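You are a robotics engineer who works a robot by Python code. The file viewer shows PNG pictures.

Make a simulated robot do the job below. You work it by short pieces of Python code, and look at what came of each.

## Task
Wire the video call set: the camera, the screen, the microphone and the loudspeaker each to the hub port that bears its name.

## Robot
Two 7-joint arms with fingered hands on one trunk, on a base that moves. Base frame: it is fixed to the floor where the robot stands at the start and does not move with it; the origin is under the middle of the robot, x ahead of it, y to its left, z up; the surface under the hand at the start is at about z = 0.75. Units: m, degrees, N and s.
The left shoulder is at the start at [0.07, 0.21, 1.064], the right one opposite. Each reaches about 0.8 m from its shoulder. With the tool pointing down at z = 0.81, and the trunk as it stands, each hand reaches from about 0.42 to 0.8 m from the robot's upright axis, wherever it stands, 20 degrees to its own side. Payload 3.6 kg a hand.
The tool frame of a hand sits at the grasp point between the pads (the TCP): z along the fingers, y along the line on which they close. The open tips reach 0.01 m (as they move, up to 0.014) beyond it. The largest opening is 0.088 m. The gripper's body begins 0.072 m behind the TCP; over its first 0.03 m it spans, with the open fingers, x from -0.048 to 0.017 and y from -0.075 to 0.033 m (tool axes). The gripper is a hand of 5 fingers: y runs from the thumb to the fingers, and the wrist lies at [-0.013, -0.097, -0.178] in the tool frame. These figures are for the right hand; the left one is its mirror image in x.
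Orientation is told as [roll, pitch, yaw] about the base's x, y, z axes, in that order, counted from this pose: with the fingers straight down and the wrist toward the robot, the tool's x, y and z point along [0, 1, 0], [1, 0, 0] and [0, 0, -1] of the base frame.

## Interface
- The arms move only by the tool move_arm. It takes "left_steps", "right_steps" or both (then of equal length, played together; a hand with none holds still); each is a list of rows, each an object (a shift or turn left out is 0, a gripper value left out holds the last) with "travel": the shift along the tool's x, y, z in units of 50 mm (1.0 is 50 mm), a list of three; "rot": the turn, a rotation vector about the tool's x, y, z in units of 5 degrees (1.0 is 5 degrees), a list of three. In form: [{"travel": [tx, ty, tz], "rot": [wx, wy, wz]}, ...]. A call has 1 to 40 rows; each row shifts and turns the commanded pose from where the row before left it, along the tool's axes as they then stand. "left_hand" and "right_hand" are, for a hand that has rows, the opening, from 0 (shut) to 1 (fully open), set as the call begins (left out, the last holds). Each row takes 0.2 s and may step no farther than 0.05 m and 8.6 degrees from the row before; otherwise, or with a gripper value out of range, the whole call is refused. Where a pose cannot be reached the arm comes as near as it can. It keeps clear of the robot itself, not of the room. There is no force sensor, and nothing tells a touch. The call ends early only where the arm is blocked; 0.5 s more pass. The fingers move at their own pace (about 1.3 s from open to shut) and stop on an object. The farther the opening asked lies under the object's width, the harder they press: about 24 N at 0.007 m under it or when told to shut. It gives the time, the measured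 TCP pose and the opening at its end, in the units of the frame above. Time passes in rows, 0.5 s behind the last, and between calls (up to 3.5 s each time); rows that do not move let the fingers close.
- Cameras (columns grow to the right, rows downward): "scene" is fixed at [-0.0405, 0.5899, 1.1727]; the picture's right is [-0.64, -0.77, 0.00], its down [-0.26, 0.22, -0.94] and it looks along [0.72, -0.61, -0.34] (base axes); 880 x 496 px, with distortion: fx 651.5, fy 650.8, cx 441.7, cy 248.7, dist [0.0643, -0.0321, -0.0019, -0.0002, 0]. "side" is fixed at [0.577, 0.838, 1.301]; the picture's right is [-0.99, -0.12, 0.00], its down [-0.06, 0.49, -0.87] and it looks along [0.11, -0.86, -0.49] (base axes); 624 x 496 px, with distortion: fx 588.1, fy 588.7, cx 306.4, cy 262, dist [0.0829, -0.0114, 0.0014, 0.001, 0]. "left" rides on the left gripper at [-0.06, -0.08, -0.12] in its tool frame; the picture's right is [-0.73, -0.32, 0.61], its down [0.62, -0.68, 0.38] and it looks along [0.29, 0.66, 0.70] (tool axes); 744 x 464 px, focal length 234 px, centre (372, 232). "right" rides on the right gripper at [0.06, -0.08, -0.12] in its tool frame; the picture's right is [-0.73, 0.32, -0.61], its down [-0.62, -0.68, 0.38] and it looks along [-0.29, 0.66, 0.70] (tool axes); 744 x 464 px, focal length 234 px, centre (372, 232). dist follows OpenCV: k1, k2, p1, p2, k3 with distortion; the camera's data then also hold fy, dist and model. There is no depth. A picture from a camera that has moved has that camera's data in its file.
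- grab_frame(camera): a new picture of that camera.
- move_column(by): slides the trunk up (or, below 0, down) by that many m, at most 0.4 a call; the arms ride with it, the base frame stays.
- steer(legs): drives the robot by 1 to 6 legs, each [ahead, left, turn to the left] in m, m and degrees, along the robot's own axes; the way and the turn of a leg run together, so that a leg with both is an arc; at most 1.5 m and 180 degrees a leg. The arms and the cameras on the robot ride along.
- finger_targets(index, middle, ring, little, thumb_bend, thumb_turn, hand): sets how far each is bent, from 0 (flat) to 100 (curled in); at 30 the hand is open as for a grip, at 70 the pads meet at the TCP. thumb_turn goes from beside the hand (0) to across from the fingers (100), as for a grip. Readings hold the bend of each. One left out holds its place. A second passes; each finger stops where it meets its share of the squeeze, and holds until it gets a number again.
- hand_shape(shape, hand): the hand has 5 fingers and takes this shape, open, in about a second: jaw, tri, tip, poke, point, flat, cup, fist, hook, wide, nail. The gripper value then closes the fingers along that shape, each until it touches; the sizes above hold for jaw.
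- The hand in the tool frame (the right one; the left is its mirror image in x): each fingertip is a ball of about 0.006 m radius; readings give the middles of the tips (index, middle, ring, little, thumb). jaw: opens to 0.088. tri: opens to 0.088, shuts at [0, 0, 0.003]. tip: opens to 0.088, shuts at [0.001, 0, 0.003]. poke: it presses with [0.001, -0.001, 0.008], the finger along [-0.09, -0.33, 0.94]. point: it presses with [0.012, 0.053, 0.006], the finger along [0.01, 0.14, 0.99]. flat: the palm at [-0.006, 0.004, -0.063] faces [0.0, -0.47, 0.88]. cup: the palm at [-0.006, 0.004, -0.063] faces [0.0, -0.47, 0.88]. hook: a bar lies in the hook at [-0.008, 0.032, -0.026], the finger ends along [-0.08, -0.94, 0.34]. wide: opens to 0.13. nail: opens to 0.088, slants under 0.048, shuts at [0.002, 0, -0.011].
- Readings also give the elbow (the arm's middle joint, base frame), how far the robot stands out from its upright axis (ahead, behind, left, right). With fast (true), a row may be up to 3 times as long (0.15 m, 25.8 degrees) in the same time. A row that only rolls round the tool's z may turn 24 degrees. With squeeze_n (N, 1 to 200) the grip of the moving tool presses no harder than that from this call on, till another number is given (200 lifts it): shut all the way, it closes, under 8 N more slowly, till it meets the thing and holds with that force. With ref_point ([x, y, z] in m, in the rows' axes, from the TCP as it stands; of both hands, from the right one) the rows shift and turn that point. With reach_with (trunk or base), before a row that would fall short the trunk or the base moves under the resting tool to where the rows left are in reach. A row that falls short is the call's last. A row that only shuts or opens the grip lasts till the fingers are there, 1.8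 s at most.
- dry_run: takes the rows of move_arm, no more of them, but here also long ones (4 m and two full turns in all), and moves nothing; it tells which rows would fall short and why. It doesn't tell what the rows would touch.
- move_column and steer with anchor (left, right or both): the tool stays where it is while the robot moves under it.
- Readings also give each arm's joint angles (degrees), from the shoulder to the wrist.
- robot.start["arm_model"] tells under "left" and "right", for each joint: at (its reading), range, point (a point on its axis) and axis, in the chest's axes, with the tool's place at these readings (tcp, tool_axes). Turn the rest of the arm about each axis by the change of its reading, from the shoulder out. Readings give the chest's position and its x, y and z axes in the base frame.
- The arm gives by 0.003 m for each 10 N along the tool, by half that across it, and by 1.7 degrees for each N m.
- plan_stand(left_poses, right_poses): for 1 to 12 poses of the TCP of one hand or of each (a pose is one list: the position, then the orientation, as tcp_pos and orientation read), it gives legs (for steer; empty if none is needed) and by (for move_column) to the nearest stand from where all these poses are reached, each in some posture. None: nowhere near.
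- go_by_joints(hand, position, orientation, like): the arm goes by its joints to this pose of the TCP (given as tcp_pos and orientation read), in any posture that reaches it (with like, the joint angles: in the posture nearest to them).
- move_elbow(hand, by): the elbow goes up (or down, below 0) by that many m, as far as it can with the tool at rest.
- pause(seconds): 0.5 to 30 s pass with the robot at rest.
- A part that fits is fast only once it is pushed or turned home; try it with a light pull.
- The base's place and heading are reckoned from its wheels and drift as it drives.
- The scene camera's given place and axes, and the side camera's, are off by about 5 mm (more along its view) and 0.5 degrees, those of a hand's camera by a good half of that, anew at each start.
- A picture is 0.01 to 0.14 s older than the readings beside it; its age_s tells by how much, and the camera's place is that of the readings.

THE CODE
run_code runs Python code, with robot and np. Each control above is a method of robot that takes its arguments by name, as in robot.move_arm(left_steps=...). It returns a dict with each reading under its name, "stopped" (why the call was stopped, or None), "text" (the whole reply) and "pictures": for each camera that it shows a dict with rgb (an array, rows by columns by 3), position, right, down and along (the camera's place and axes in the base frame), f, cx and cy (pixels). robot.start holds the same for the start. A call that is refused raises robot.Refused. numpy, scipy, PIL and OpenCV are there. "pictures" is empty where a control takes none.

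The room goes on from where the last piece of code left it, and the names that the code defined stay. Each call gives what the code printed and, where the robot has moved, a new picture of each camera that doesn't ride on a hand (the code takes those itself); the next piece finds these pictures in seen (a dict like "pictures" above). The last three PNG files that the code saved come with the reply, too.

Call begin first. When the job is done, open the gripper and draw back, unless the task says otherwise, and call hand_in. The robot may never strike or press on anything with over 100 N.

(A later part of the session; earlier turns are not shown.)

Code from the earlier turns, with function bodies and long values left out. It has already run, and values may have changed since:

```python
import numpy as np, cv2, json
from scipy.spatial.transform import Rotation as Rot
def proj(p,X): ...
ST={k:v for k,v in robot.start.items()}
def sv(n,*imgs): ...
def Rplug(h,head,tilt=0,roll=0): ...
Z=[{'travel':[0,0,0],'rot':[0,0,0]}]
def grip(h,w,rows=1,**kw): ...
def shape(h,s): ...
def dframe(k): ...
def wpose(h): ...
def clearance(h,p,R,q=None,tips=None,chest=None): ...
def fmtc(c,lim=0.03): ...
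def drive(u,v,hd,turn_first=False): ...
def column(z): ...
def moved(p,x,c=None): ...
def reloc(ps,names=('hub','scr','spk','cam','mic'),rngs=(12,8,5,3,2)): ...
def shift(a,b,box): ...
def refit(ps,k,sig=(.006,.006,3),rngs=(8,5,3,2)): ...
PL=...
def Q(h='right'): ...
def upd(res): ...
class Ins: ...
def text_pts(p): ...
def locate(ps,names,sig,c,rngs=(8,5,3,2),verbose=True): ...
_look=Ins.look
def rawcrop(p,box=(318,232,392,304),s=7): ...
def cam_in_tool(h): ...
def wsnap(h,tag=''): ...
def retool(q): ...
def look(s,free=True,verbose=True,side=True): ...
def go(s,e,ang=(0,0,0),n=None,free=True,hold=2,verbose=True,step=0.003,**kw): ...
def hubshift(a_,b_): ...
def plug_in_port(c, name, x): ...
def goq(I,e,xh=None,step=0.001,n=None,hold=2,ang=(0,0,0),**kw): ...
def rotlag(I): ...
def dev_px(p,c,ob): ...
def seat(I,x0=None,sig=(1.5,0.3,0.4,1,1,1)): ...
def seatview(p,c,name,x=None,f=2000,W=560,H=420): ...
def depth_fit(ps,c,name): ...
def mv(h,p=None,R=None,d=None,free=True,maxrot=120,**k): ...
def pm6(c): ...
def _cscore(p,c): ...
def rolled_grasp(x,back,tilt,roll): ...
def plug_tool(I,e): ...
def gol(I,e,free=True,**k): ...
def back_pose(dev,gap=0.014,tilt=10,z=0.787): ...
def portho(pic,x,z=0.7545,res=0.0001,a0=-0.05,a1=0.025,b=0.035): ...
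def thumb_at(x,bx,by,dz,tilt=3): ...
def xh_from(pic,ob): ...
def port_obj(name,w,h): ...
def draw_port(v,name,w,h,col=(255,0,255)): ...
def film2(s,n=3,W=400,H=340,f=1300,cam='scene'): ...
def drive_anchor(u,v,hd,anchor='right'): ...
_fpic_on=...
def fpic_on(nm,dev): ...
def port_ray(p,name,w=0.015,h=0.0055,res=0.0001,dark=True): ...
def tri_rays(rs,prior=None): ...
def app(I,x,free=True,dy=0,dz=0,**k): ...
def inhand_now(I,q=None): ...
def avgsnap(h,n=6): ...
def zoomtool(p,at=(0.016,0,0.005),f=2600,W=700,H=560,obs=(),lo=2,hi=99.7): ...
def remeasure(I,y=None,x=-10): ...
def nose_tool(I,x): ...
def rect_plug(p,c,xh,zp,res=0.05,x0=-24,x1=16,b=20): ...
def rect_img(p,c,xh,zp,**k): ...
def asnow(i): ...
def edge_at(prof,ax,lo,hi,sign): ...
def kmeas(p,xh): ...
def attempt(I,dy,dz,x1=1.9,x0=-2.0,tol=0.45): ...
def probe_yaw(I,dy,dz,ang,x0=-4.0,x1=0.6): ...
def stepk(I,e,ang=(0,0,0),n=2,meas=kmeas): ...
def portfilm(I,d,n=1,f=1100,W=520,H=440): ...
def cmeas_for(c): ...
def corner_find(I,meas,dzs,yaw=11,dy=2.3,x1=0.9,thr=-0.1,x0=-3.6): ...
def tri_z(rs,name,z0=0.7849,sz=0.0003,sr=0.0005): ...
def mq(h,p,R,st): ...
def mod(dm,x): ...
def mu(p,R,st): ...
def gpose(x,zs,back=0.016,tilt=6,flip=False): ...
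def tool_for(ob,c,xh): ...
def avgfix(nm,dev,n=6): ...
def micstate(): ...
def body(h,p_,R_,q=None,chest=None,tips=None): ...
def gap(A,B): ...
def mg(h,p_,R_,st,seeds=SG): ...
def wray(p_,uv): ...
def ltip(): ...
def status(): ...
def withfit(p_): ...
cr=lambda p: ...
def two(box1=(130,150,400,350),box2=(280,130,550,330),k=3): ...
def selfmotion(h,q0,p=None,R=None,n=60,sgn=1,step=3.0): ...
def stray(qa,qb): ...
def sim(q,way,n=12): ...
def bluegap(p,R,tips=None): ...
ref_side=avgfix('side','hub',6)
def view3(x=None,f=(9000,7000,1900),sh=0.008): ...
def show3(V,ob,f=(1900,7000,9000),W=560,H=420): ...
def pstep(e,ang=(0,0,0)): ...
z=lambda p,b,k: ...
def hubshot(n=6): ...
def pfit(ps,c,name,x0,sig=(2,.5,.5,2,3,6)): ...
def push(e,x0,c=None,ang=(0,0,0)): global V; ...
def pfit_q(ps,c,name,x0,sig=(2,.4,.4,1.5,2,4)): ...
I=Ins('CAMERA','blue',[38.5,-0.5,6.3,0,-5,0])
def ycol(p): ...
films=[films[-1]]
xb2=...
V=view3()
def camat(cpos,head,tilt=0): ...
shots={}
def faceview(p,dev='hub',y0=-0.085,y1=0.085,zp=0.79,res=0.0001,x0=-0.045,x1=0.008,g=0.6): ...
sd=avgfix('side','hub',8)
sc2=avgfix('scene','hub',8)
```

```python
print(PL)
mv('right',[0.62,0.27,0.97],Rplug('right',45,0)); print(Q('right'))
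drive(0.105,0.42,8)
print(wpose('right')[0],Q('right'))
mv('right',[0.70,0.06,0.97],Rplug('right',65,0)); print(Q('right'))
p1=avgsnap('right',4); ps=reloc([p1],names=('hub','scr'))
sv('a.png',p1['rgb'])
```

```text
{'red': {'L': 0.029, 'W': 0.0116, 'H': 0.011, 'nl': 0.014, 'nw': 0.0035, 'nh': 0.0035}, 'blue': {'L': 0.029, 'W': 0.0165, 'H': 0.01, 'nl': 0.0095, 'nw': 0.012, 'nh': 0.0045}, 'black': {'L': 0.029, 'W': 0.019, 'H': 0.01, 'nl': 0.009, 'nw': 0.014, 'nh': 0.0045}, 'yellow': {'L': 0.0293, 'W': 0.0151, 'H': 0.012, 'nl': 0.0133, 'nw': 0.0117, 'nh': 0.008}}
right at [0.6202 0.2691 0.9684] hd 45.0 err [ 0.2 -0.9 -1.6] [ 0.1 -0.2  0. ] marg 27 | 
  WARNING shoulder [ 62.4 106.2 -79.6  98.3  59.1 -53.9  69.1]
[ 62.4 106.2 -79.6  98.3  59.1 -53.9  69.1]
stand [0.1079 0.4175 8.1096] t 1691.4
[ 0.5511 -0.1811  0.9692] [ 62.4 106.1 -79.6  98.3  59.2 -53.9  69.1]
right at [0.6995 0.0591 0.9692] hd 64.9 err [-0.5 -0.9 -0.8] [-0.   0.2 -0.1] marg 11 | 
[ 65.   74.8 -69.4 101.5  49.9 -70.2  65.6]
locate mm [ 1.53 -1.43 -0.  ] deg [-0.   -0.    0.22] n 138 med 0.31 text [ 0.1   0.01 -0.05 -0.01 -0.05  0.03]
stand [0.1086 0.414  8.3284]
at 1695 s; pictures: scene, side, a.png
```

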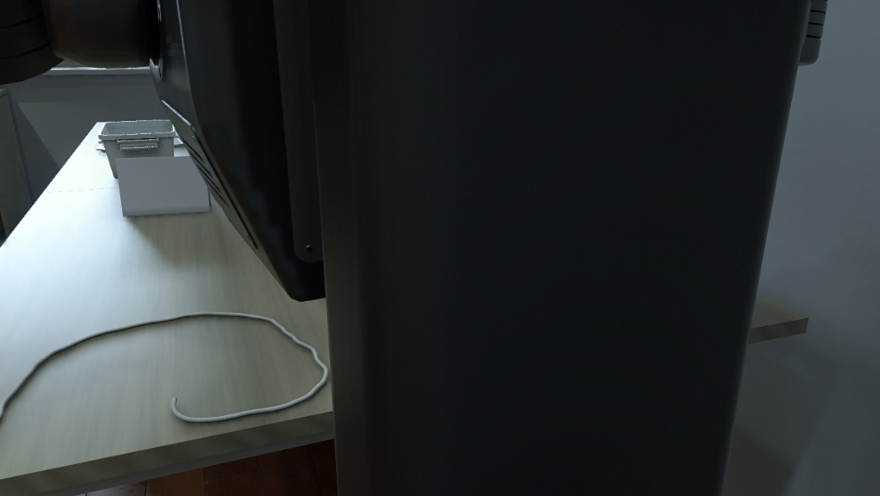

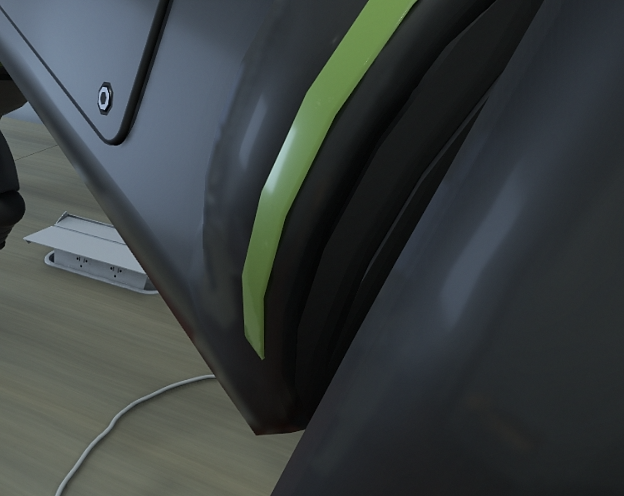

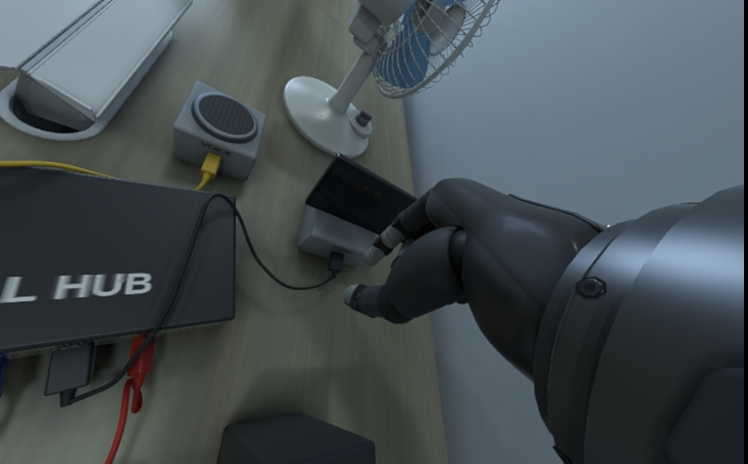

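```python
def devshot(dev,n=8):
    p=avgsnap('right',n); x=locate([p],[dev],[.002]*3+[.003]*3,p['tool'][0],rngs=(5,3,1.5),verbose=False)
    q=moved(p,x,p['tool'][0]); q['tool']=(p['tool'][0]+x[:3],Rot.from_rotvec(x[3:]).as_matrix()@p['tool'][1]); print(dev,'reg mm',(x[:3]*1000).round(1)); return p,q
raw={}
for dev,c,hd_ in (('spk',[0.465,0.075,1.06],50),('cam',[0.438,0.215,1.065],55)):
    p_,R_=camat(c,hd_,0); print(p_,sim(Q('right'),[(p_,R_)],n=25))
```

```text
[ 0.4896 -0.021   0.9408] [array([ 55., 113., -83., 135.,  39., -59.,  94.])]
[0.4709 0.1215 0.9458] [array([ 54.,  94., -78., 152.,  34., -88., 109.])]
at 1695 s; pictures: none, as the robot has not moved
```

```python
p_,R_=camat([0.465,0.085,1.06],55,0); mv('right',p_+[0.08,0,0.02],R_,step=0.02); mv('right',p_,R_,step=0.015,hold=2); print(Q('right'))
raw['spk'],shots['spk']=devshot('spk')
def devface(p,dev): return faceview(p,dev,y0=-0.03,y1=0.03,x1=0.01)
sv('a.png',shots['spk']['rgb'],devface(shots['spk'],'spk')[:464])
print('red in speaker',pfit_q([shots['spk'],_fpic_on and sc2],'red','spk',[13.5,0,0,0,0,0]).round(1))
sv('b.png',z(sc2,(490,280,640,360),6),z(sd,(400,235,470,315),6))
```

```text
right at [ 0.5782 -0.0097  0.9588] hd 55.2 err [ 0.3 -1.2 -2. ] [0.  0.  0.2] marg 17 | 
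right at [ 0.4964 -0.0114  0.9384] hd 55.2 err [-1.5 -2.9 -2.4] [0.  0.  0.2] marg 9 | 
  WARNING shoulder [ 56.7 112.5 -83.8 134.6  38.5 -56.4  90.3]
[ 56.7 112.5 -83.8 134.6  38.5 -56.4  90.3]
spk reg mm [1.1 0.2 0.3]
red in speaker [14.  -0.2  0.2  1.1 -3.6  0. ]
at 1699 s; pictures: scene, side, a.png, b.png
```

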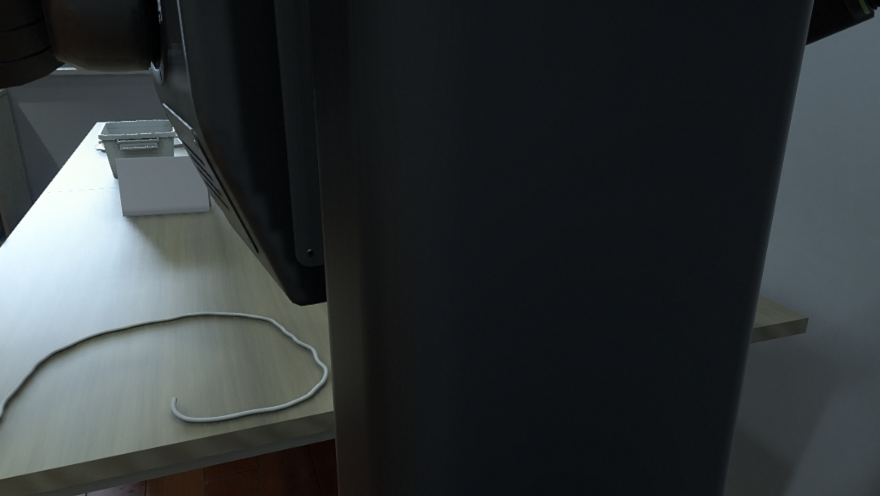

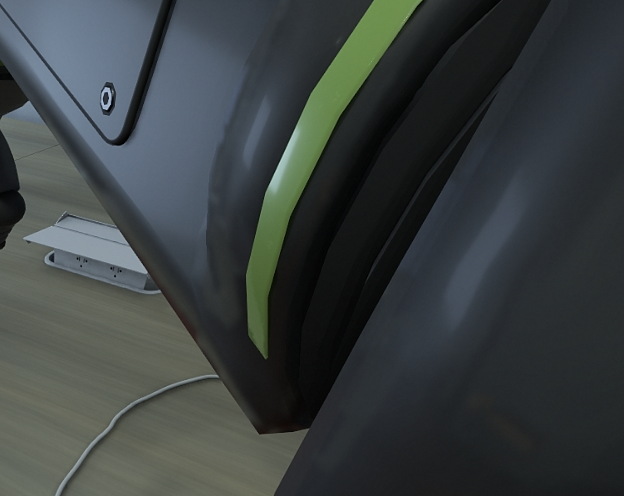

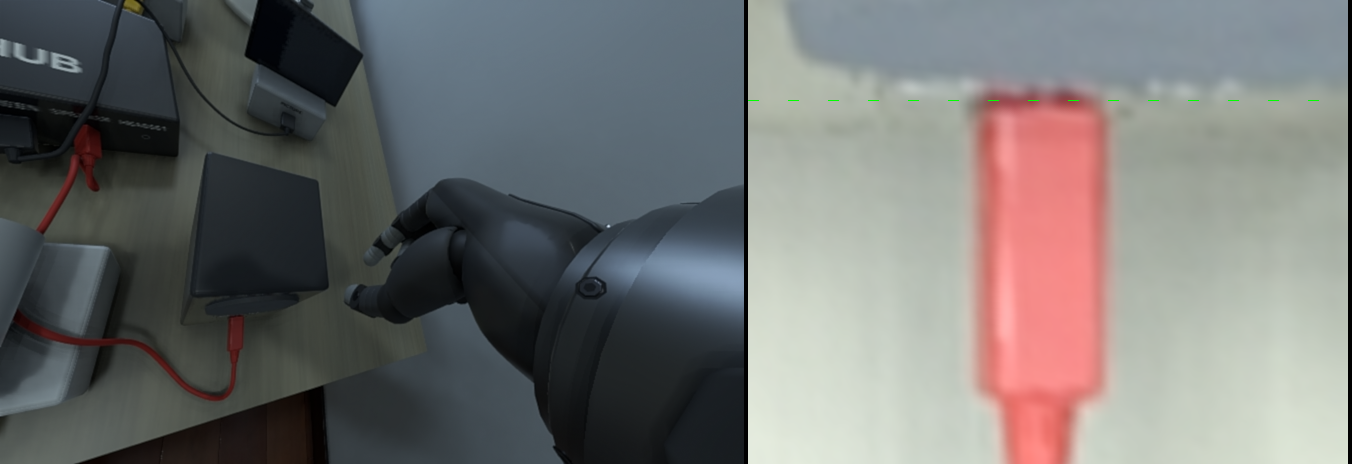

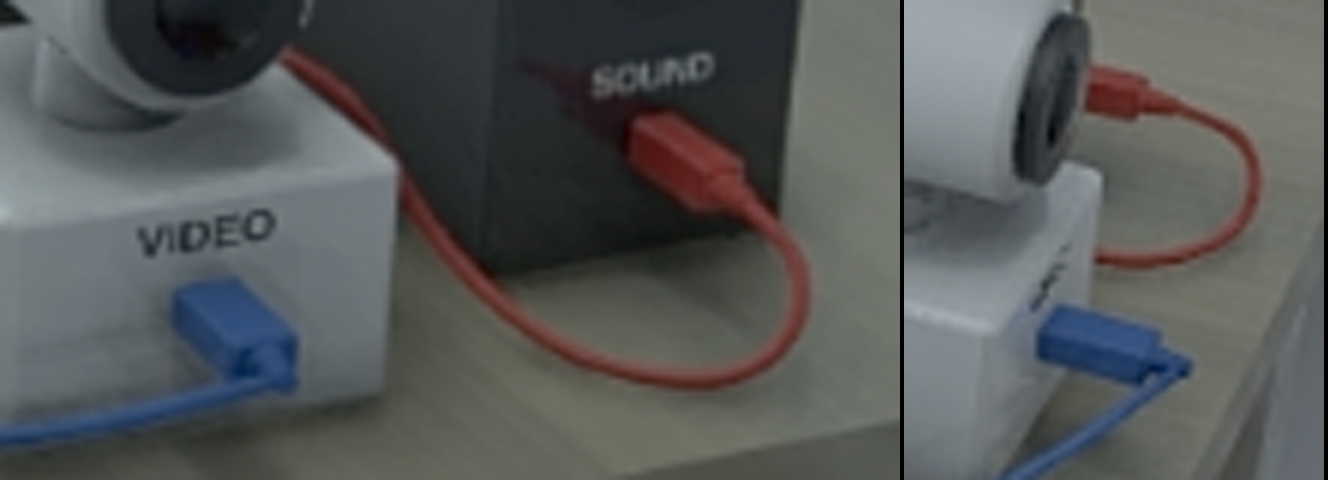

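```python
print('cam plug shift px',shift(ref_side,sd,(418,280,452,302))[0])
sdc=avgfix('side','cam',1) if False else None
mv('right',[0.68,0.06,0.98],Rplug('right',65,0)); 
drive(0.22,0.40,3)
p1=avgsnap('right',2); ps=reloc([p1],names=('hub','scr'))
print(wpose('right')[0],Q('right'))
for c,hd_ in (([0.875,0.20,1.03],55),([0.785,0.02,1.05],55)):
    p_,R_=camat(c,hd_,0); print(p_,sim(Q('right'),[(p_,R_)],n=25),fmtc(clearance('right',p_,R_),0.05))
```

```text
cam plug shift px [-0.1  -0.04]
right at [0.6803 0.0578 0.9802] hd 64.9 err [ 0.3 -2.2  0.2] [ 0.2 -0.1 -0.1] marg 10 | 
stand [0.2147 0.3986 3.0284] t 1704.2
locate mm [ 1.54 -0.14  0.  ] deg [ 0.   -0.    0.09] n 124 med 0.3 text []
stand [0.216  0.3978 3.1149]
[ 0.7541 -0.0069  0.981 ] [ 65.1  78.3 -69.1 107.1  50.4 -71.6  67.8]
[0.9079 0.1065 0.9108] [array([ 69.,  38., -73.,  64.,  39., -71.,  70.])] panel-little 37
[ 0.8179 -0.0735  0.9308] [array([ 64.,  67., -71.,  80.,  50., -61.,  59.])] panel-index 22
at 1704 s; pictures: scene, side
```

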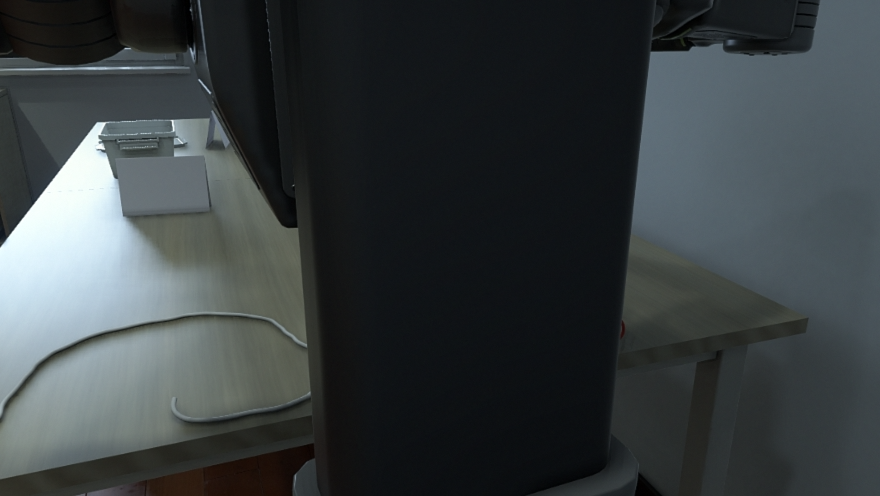

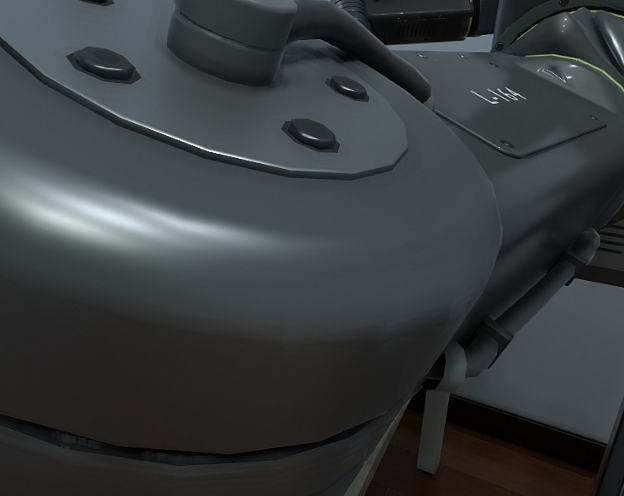

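```python
p_,R_=camat([0.780,0.02,1.06],57,0); mv('right',p_,R_,step=0.015,hold=2); raw['scr'],shots['scr']=devshot('scr',10)
mv('right',[0.80,0.09,0.97],Rplug('right',62,0),step=0.02)
p_,R_=camat([0.877,0.19,1.035],62,0); mv('right',p_,R_,step=0.015,hold=2); print(Q('right')); raw['mic'],shots['mic']=devshot('mic',10)
sv('a.png',shots['scr']['rgb'],devface(shots['scr'],'scr')[:464]); sv('b.png',shots['mic']['rgb'],devface(shots['mic'],'mic')[:464])
print('black in screen',pfit_q([shots['scr']],'black','scr',[8,0,0,0,0,0]).round(1),'yellow in mic',pfit_q([shots['mic']],'yellow','mic',[12.6,0,0,0,0,0]).round(1))
```

```text
right at [ 0.8168 -0.0731  0.9395] hd 57.0 err [ 0.6 -0.8 -1.3] [0. 0. 0.] marg 20 | 
scr reg mm [-0.2  1.9 -0.1]
right at [0.8004 0.0909 0.9717] hd 62.0 err [0.4 0.9 1.7] [-0.2 -0.1  0. ] marg 2 | 
right at [0.9198 0.1004 0.9164] hd 62.0 err [-1.3 -0.8  0.6] [-0.  -0.1  0. ] marg 18 | 
[ 74.1  39.2 -80.7  61.9  46.7 -63.4  63.3]
mic reg mm [ 0.   2.9 -0.9]
black in screen [ 8.7 -0.8  0.7  1.9  0.9 -1. ] yellow in mic [13.8  1.   0.5 -1.9  0.8 -3.6]
at 1711 s; pictures: scene, side, a.png, b.png
```

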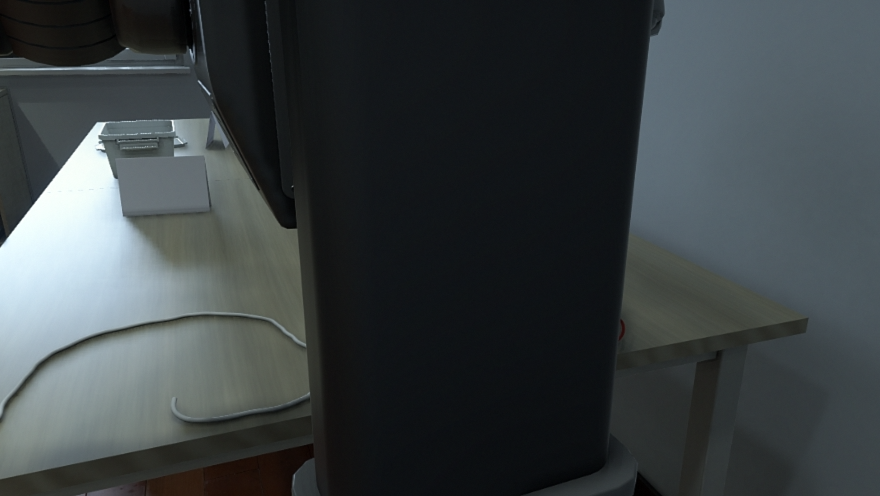

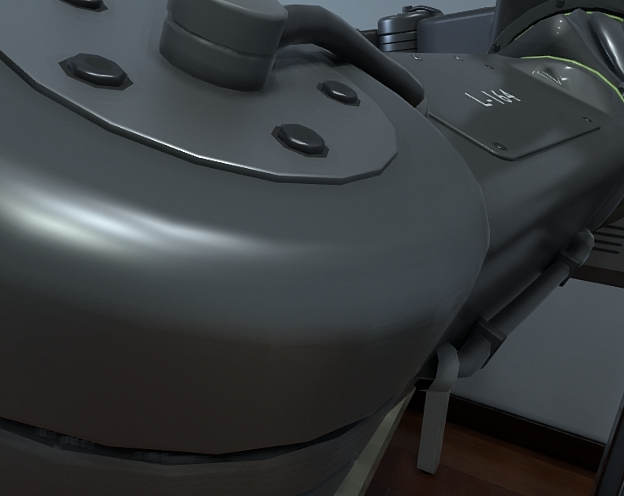

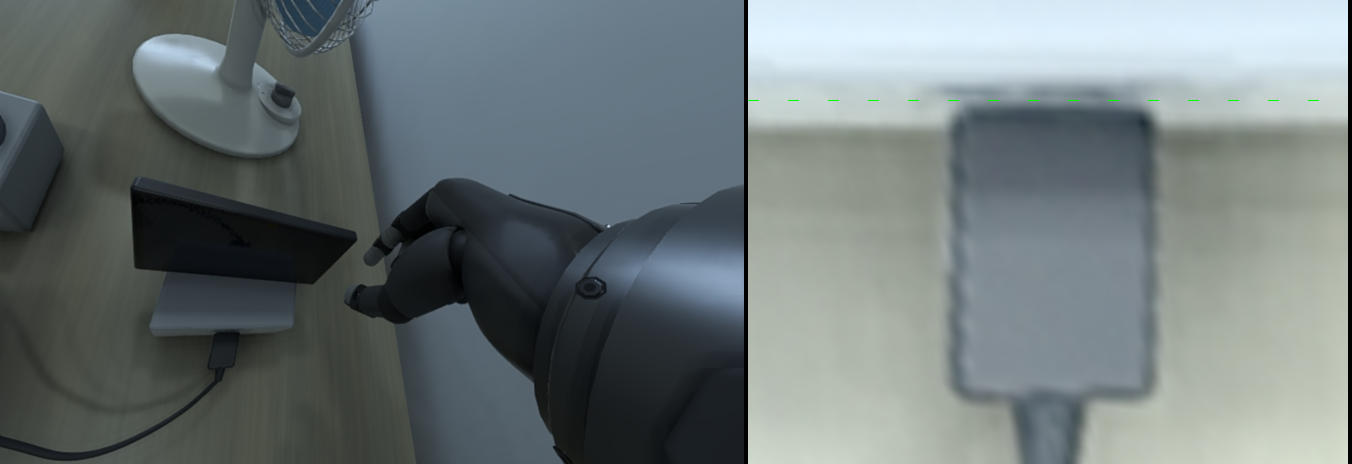

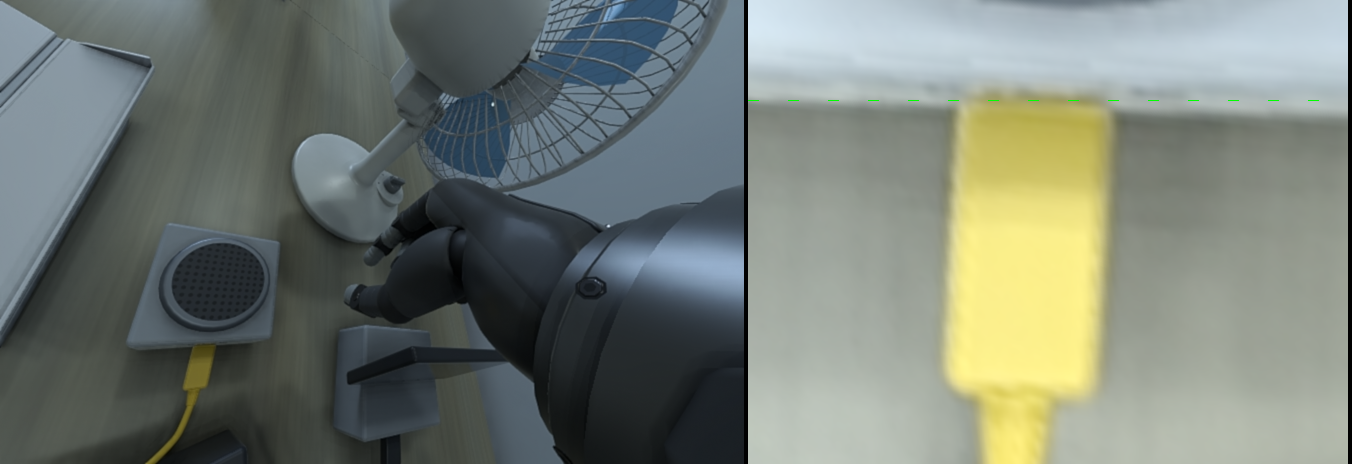

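```python
mv('right',[0.80,0.10,0.96],Rplug('right',68,0),step=0.02); pa_=avgsnap('right',4)
mv('right',[0.70,0.10,0.95],Rplug('right',70,0),step=0.02); pb_=avgsnap('right',4); print(Q('right'))
pp=reloc([pa_,pb_],names=('hub','scr'))
for k in ('mic','scr','hub'): refit(pp,k)
sdx=fpic_on  # unchanged helper
for k in ('cam','spk'): refit([sd,sc2],k)
sv('a.png',pa_['rgb'],pb_['rgb'])
```

```text
right at [0.7998 0.1006 0.9592] hd 68.0 err [-0.2  0.6 -0.8] [-0.1  0.4  0. ] marg 7 | 
right at [0.7009 0.1    0.9503] hd 69.9 err [ 0.9 -0.   0.3] [-0.3 -0.2 -0.1] marg 6 | 
[ 66.7  76.5 -79.4 126.4  41.4 -74.9  80.5]
locate mm [ 0.09  1.24 -0.  ] deg [-0.    0.   -0.09] n 223 med 0.36 text [ 0.46 -0.66  0.26 -0.02  0.04  0.02 -0.16  0.06 -0.22  0.   -0.19  0.04]
stand [0.2164 0.3997 3.0242]
fit [0.886  0.1712 1.7296] n 173 med 0.36
mic moved from start by mm [31.8 -5.3] deg 0.8
fit [ 0.7973 -0.0173 -4.557 ] n 92 med 0.19
scr moved from start by mm [-0.2  0.3] deg -0.5
fit [ 0.6595  0.2248 13.3929] n 140 med 0.26
hub moved from start by mm [1.4 0.1] deg 0.2
fit [ 0.4519  0.1763 -1.0283] n 149 med 0.32
cam moved from start by mm [-33.   -1.5] deg -1.4
fit [0.4943 0.0367 0.8881] n 196 med 0.24
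spk moved from start by mm [0.2 0. ] deg -0.6
at 1715 s; pictures: scene, side, a.png
```

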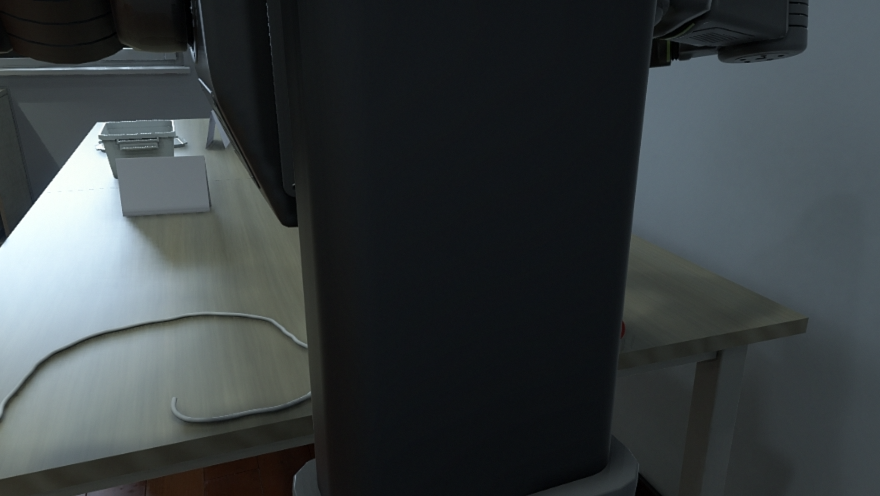

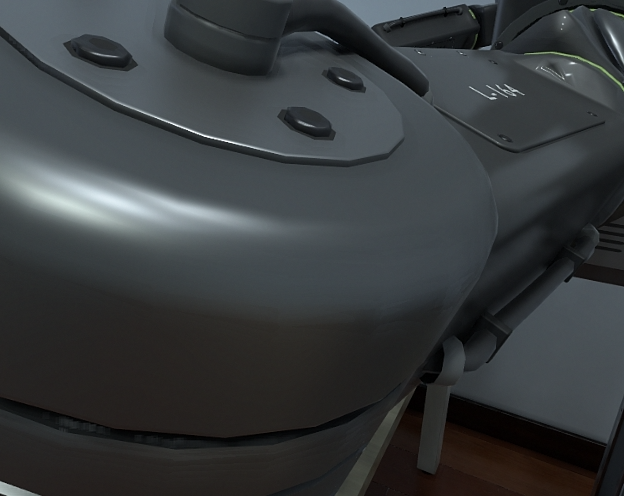

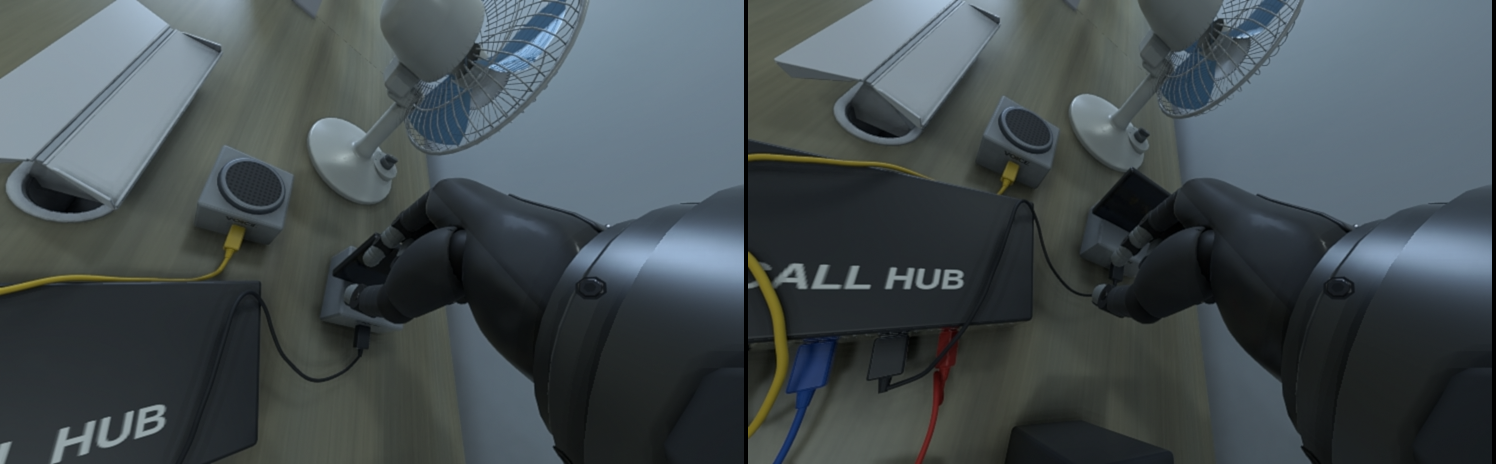

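```python
column(1.28)
drive(0.105,0.41,3)
drive(0.105,0.74,12)
shape('right','jaw'); shape('left','jaw')
upd(robot.move_arm(left_steps=Z,right_steps=Z,left_hand=1.0,right_hand=1.0,squeeze_n=200))
upd(robot.pause(seconds=8))
print(wpose('right')[0],wpose('left')[0],ST['right_gripper_width'],ST['left_gripper_width'])
sdF=avgfix('side','hub',8); scF=avgfix('scene','hub',8)
for nm,box in (('hub plugs',(283,250,335,305)),('cam plug',(418,280,452,302)),('mic plug',(198,224,222,244)),('spk plug',(428,242,448,258))):
    print(nm,'shift px',shift(sd,sdF,box)[0])
sv('a.png',z(scF,(320,150,650,380),4)); sv('b.png',z(sdF,(140,130,480,370),4))
```

```text
chest [0.3355, 0.309, 1.2787] [-0.816, 0.124]
stand [0.1043 0.4101 3.1242] t 1718.1
stand [ 0.1062  0.7546 11.2242] t 1721.5
[0.6275 0.526  1.0298] [0.4987 1.1949 1.2263] 0.0802 0.0834
hub plugs shift px [-0.01 -0.05]
cam plug shift px [0.16 0.08]
mic plug shift px [-0.98 -0.06]
spk plug shift px [0.01 0.04]
at 1743 s; pictures: scene, side, a.png, b.png
```

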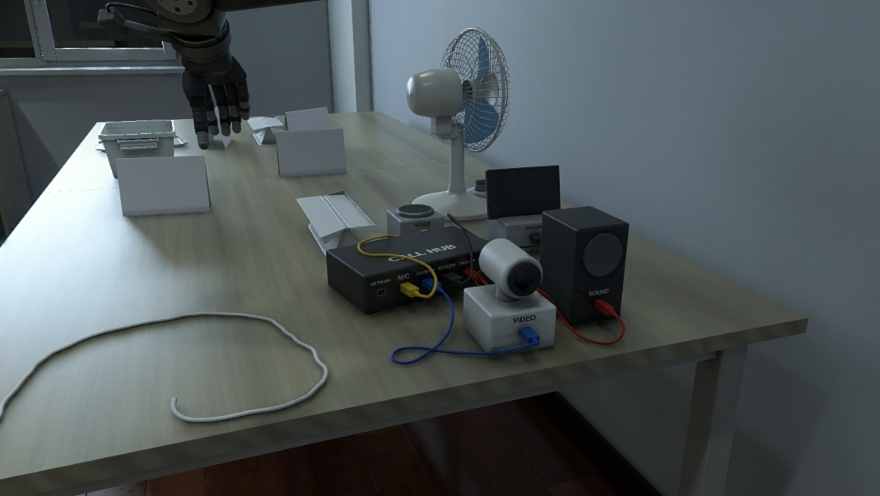

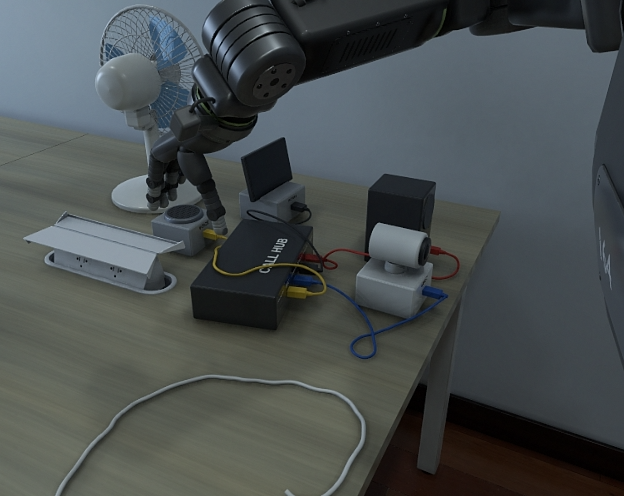

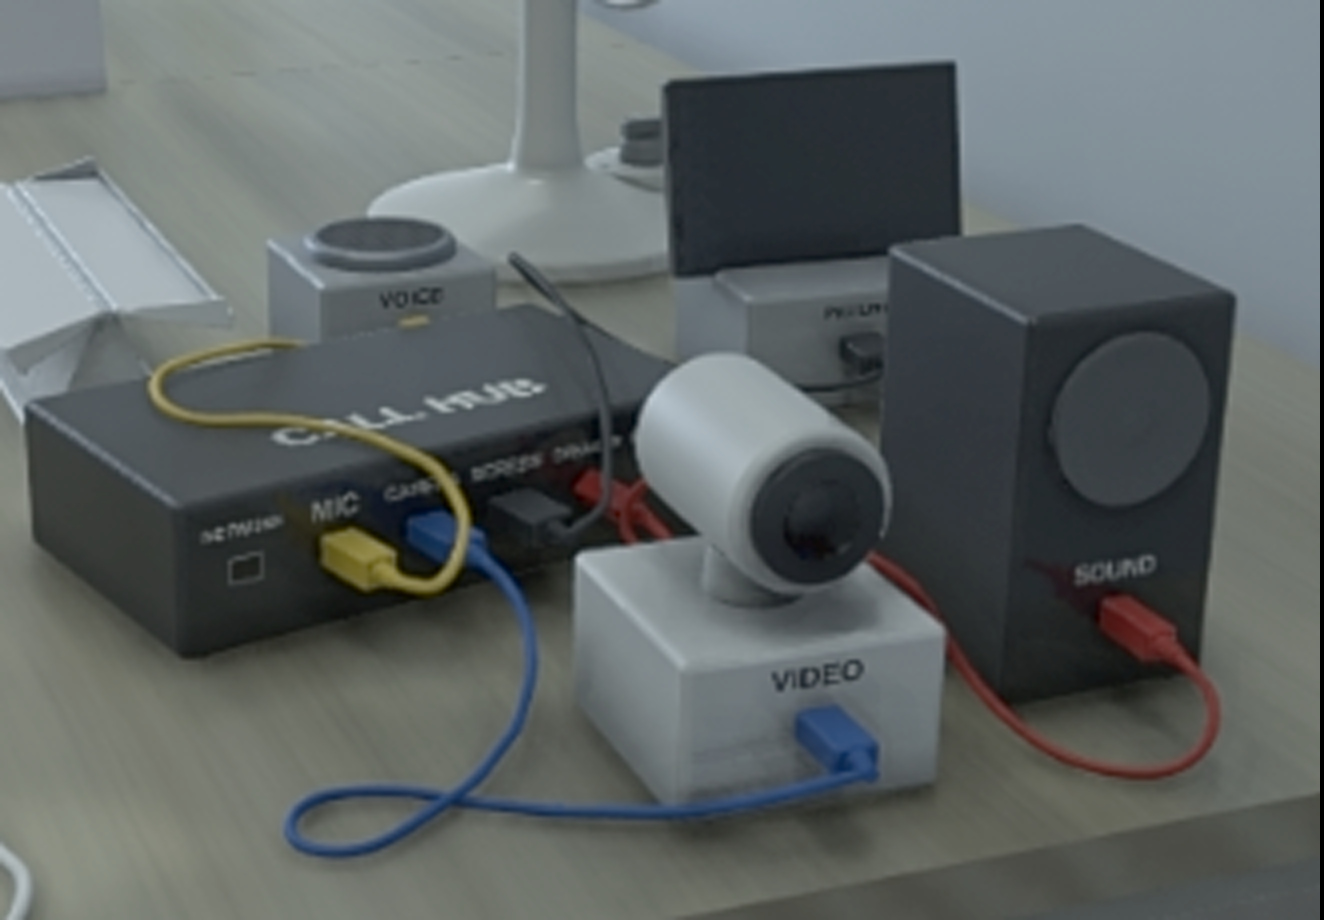

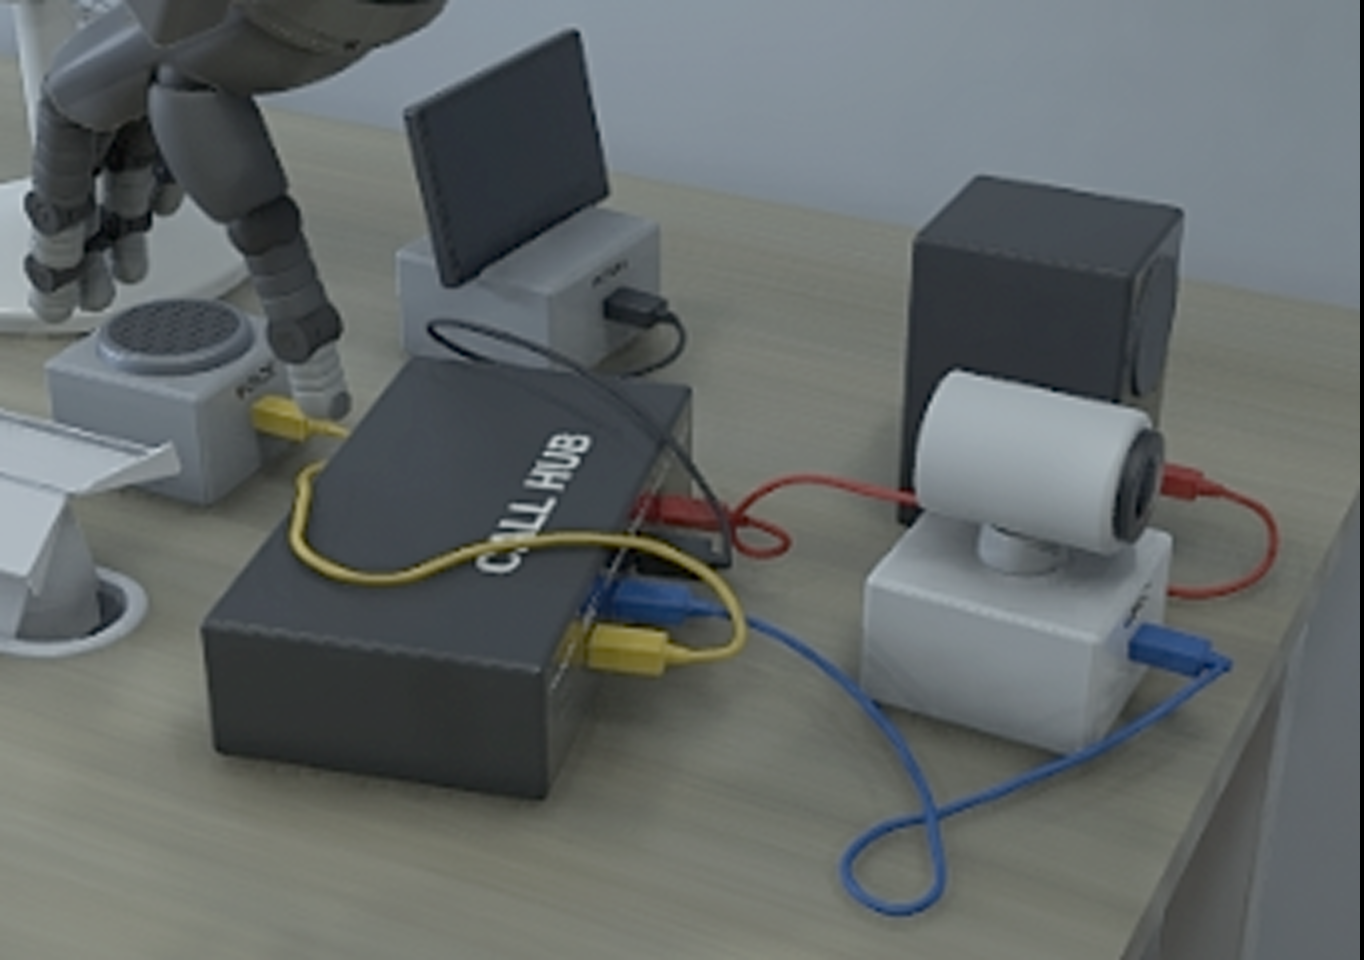

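```python
drive(0.105,0.86,15)
upd(robot.pause(seconds=2))
sdG=avgfix('side','hub',8)
for nm,box in (('hub plugs',(283,250,335,305)),('mic plug',(198,224,222,244))):
    print(nm,'shift px',shift(sd,sdG,box)[0])
print(wpose('right')[0])
sv('a.png',z(sd,(180,210,240,260),10),z(sdG,(180,210,240,260),10))
```

```text
stand [ 0.1111  0.8655 14.8242] t 1746.8
hub plugs shift px [-0.   -0.11]
mic plug shift px [-0.   -0.01]
[0.6393 0.6661 1.0303]
at 1753 s; pictures: scene, side, a.png
```

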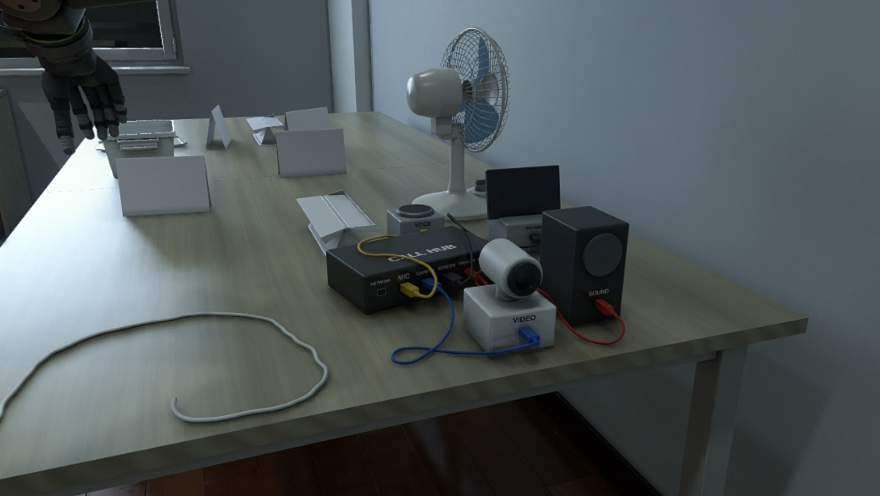

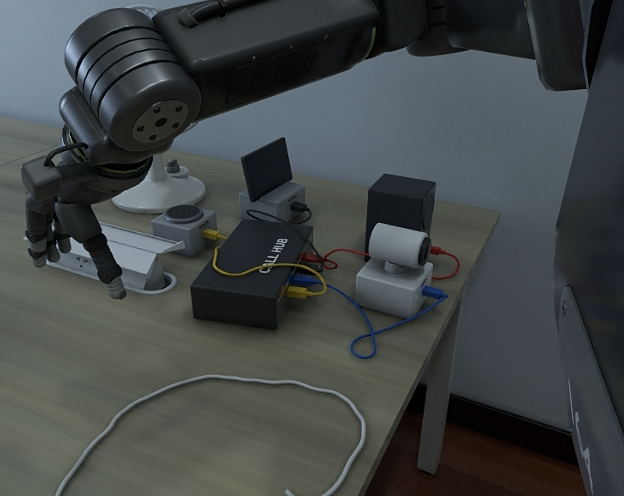

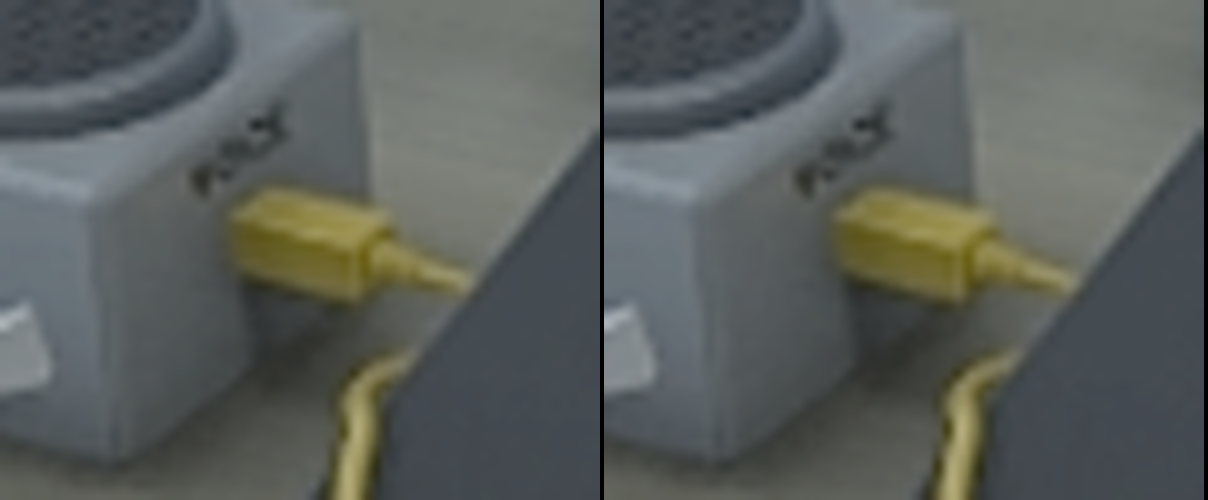

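Request:
hand_in()

```text
Handed in.
```

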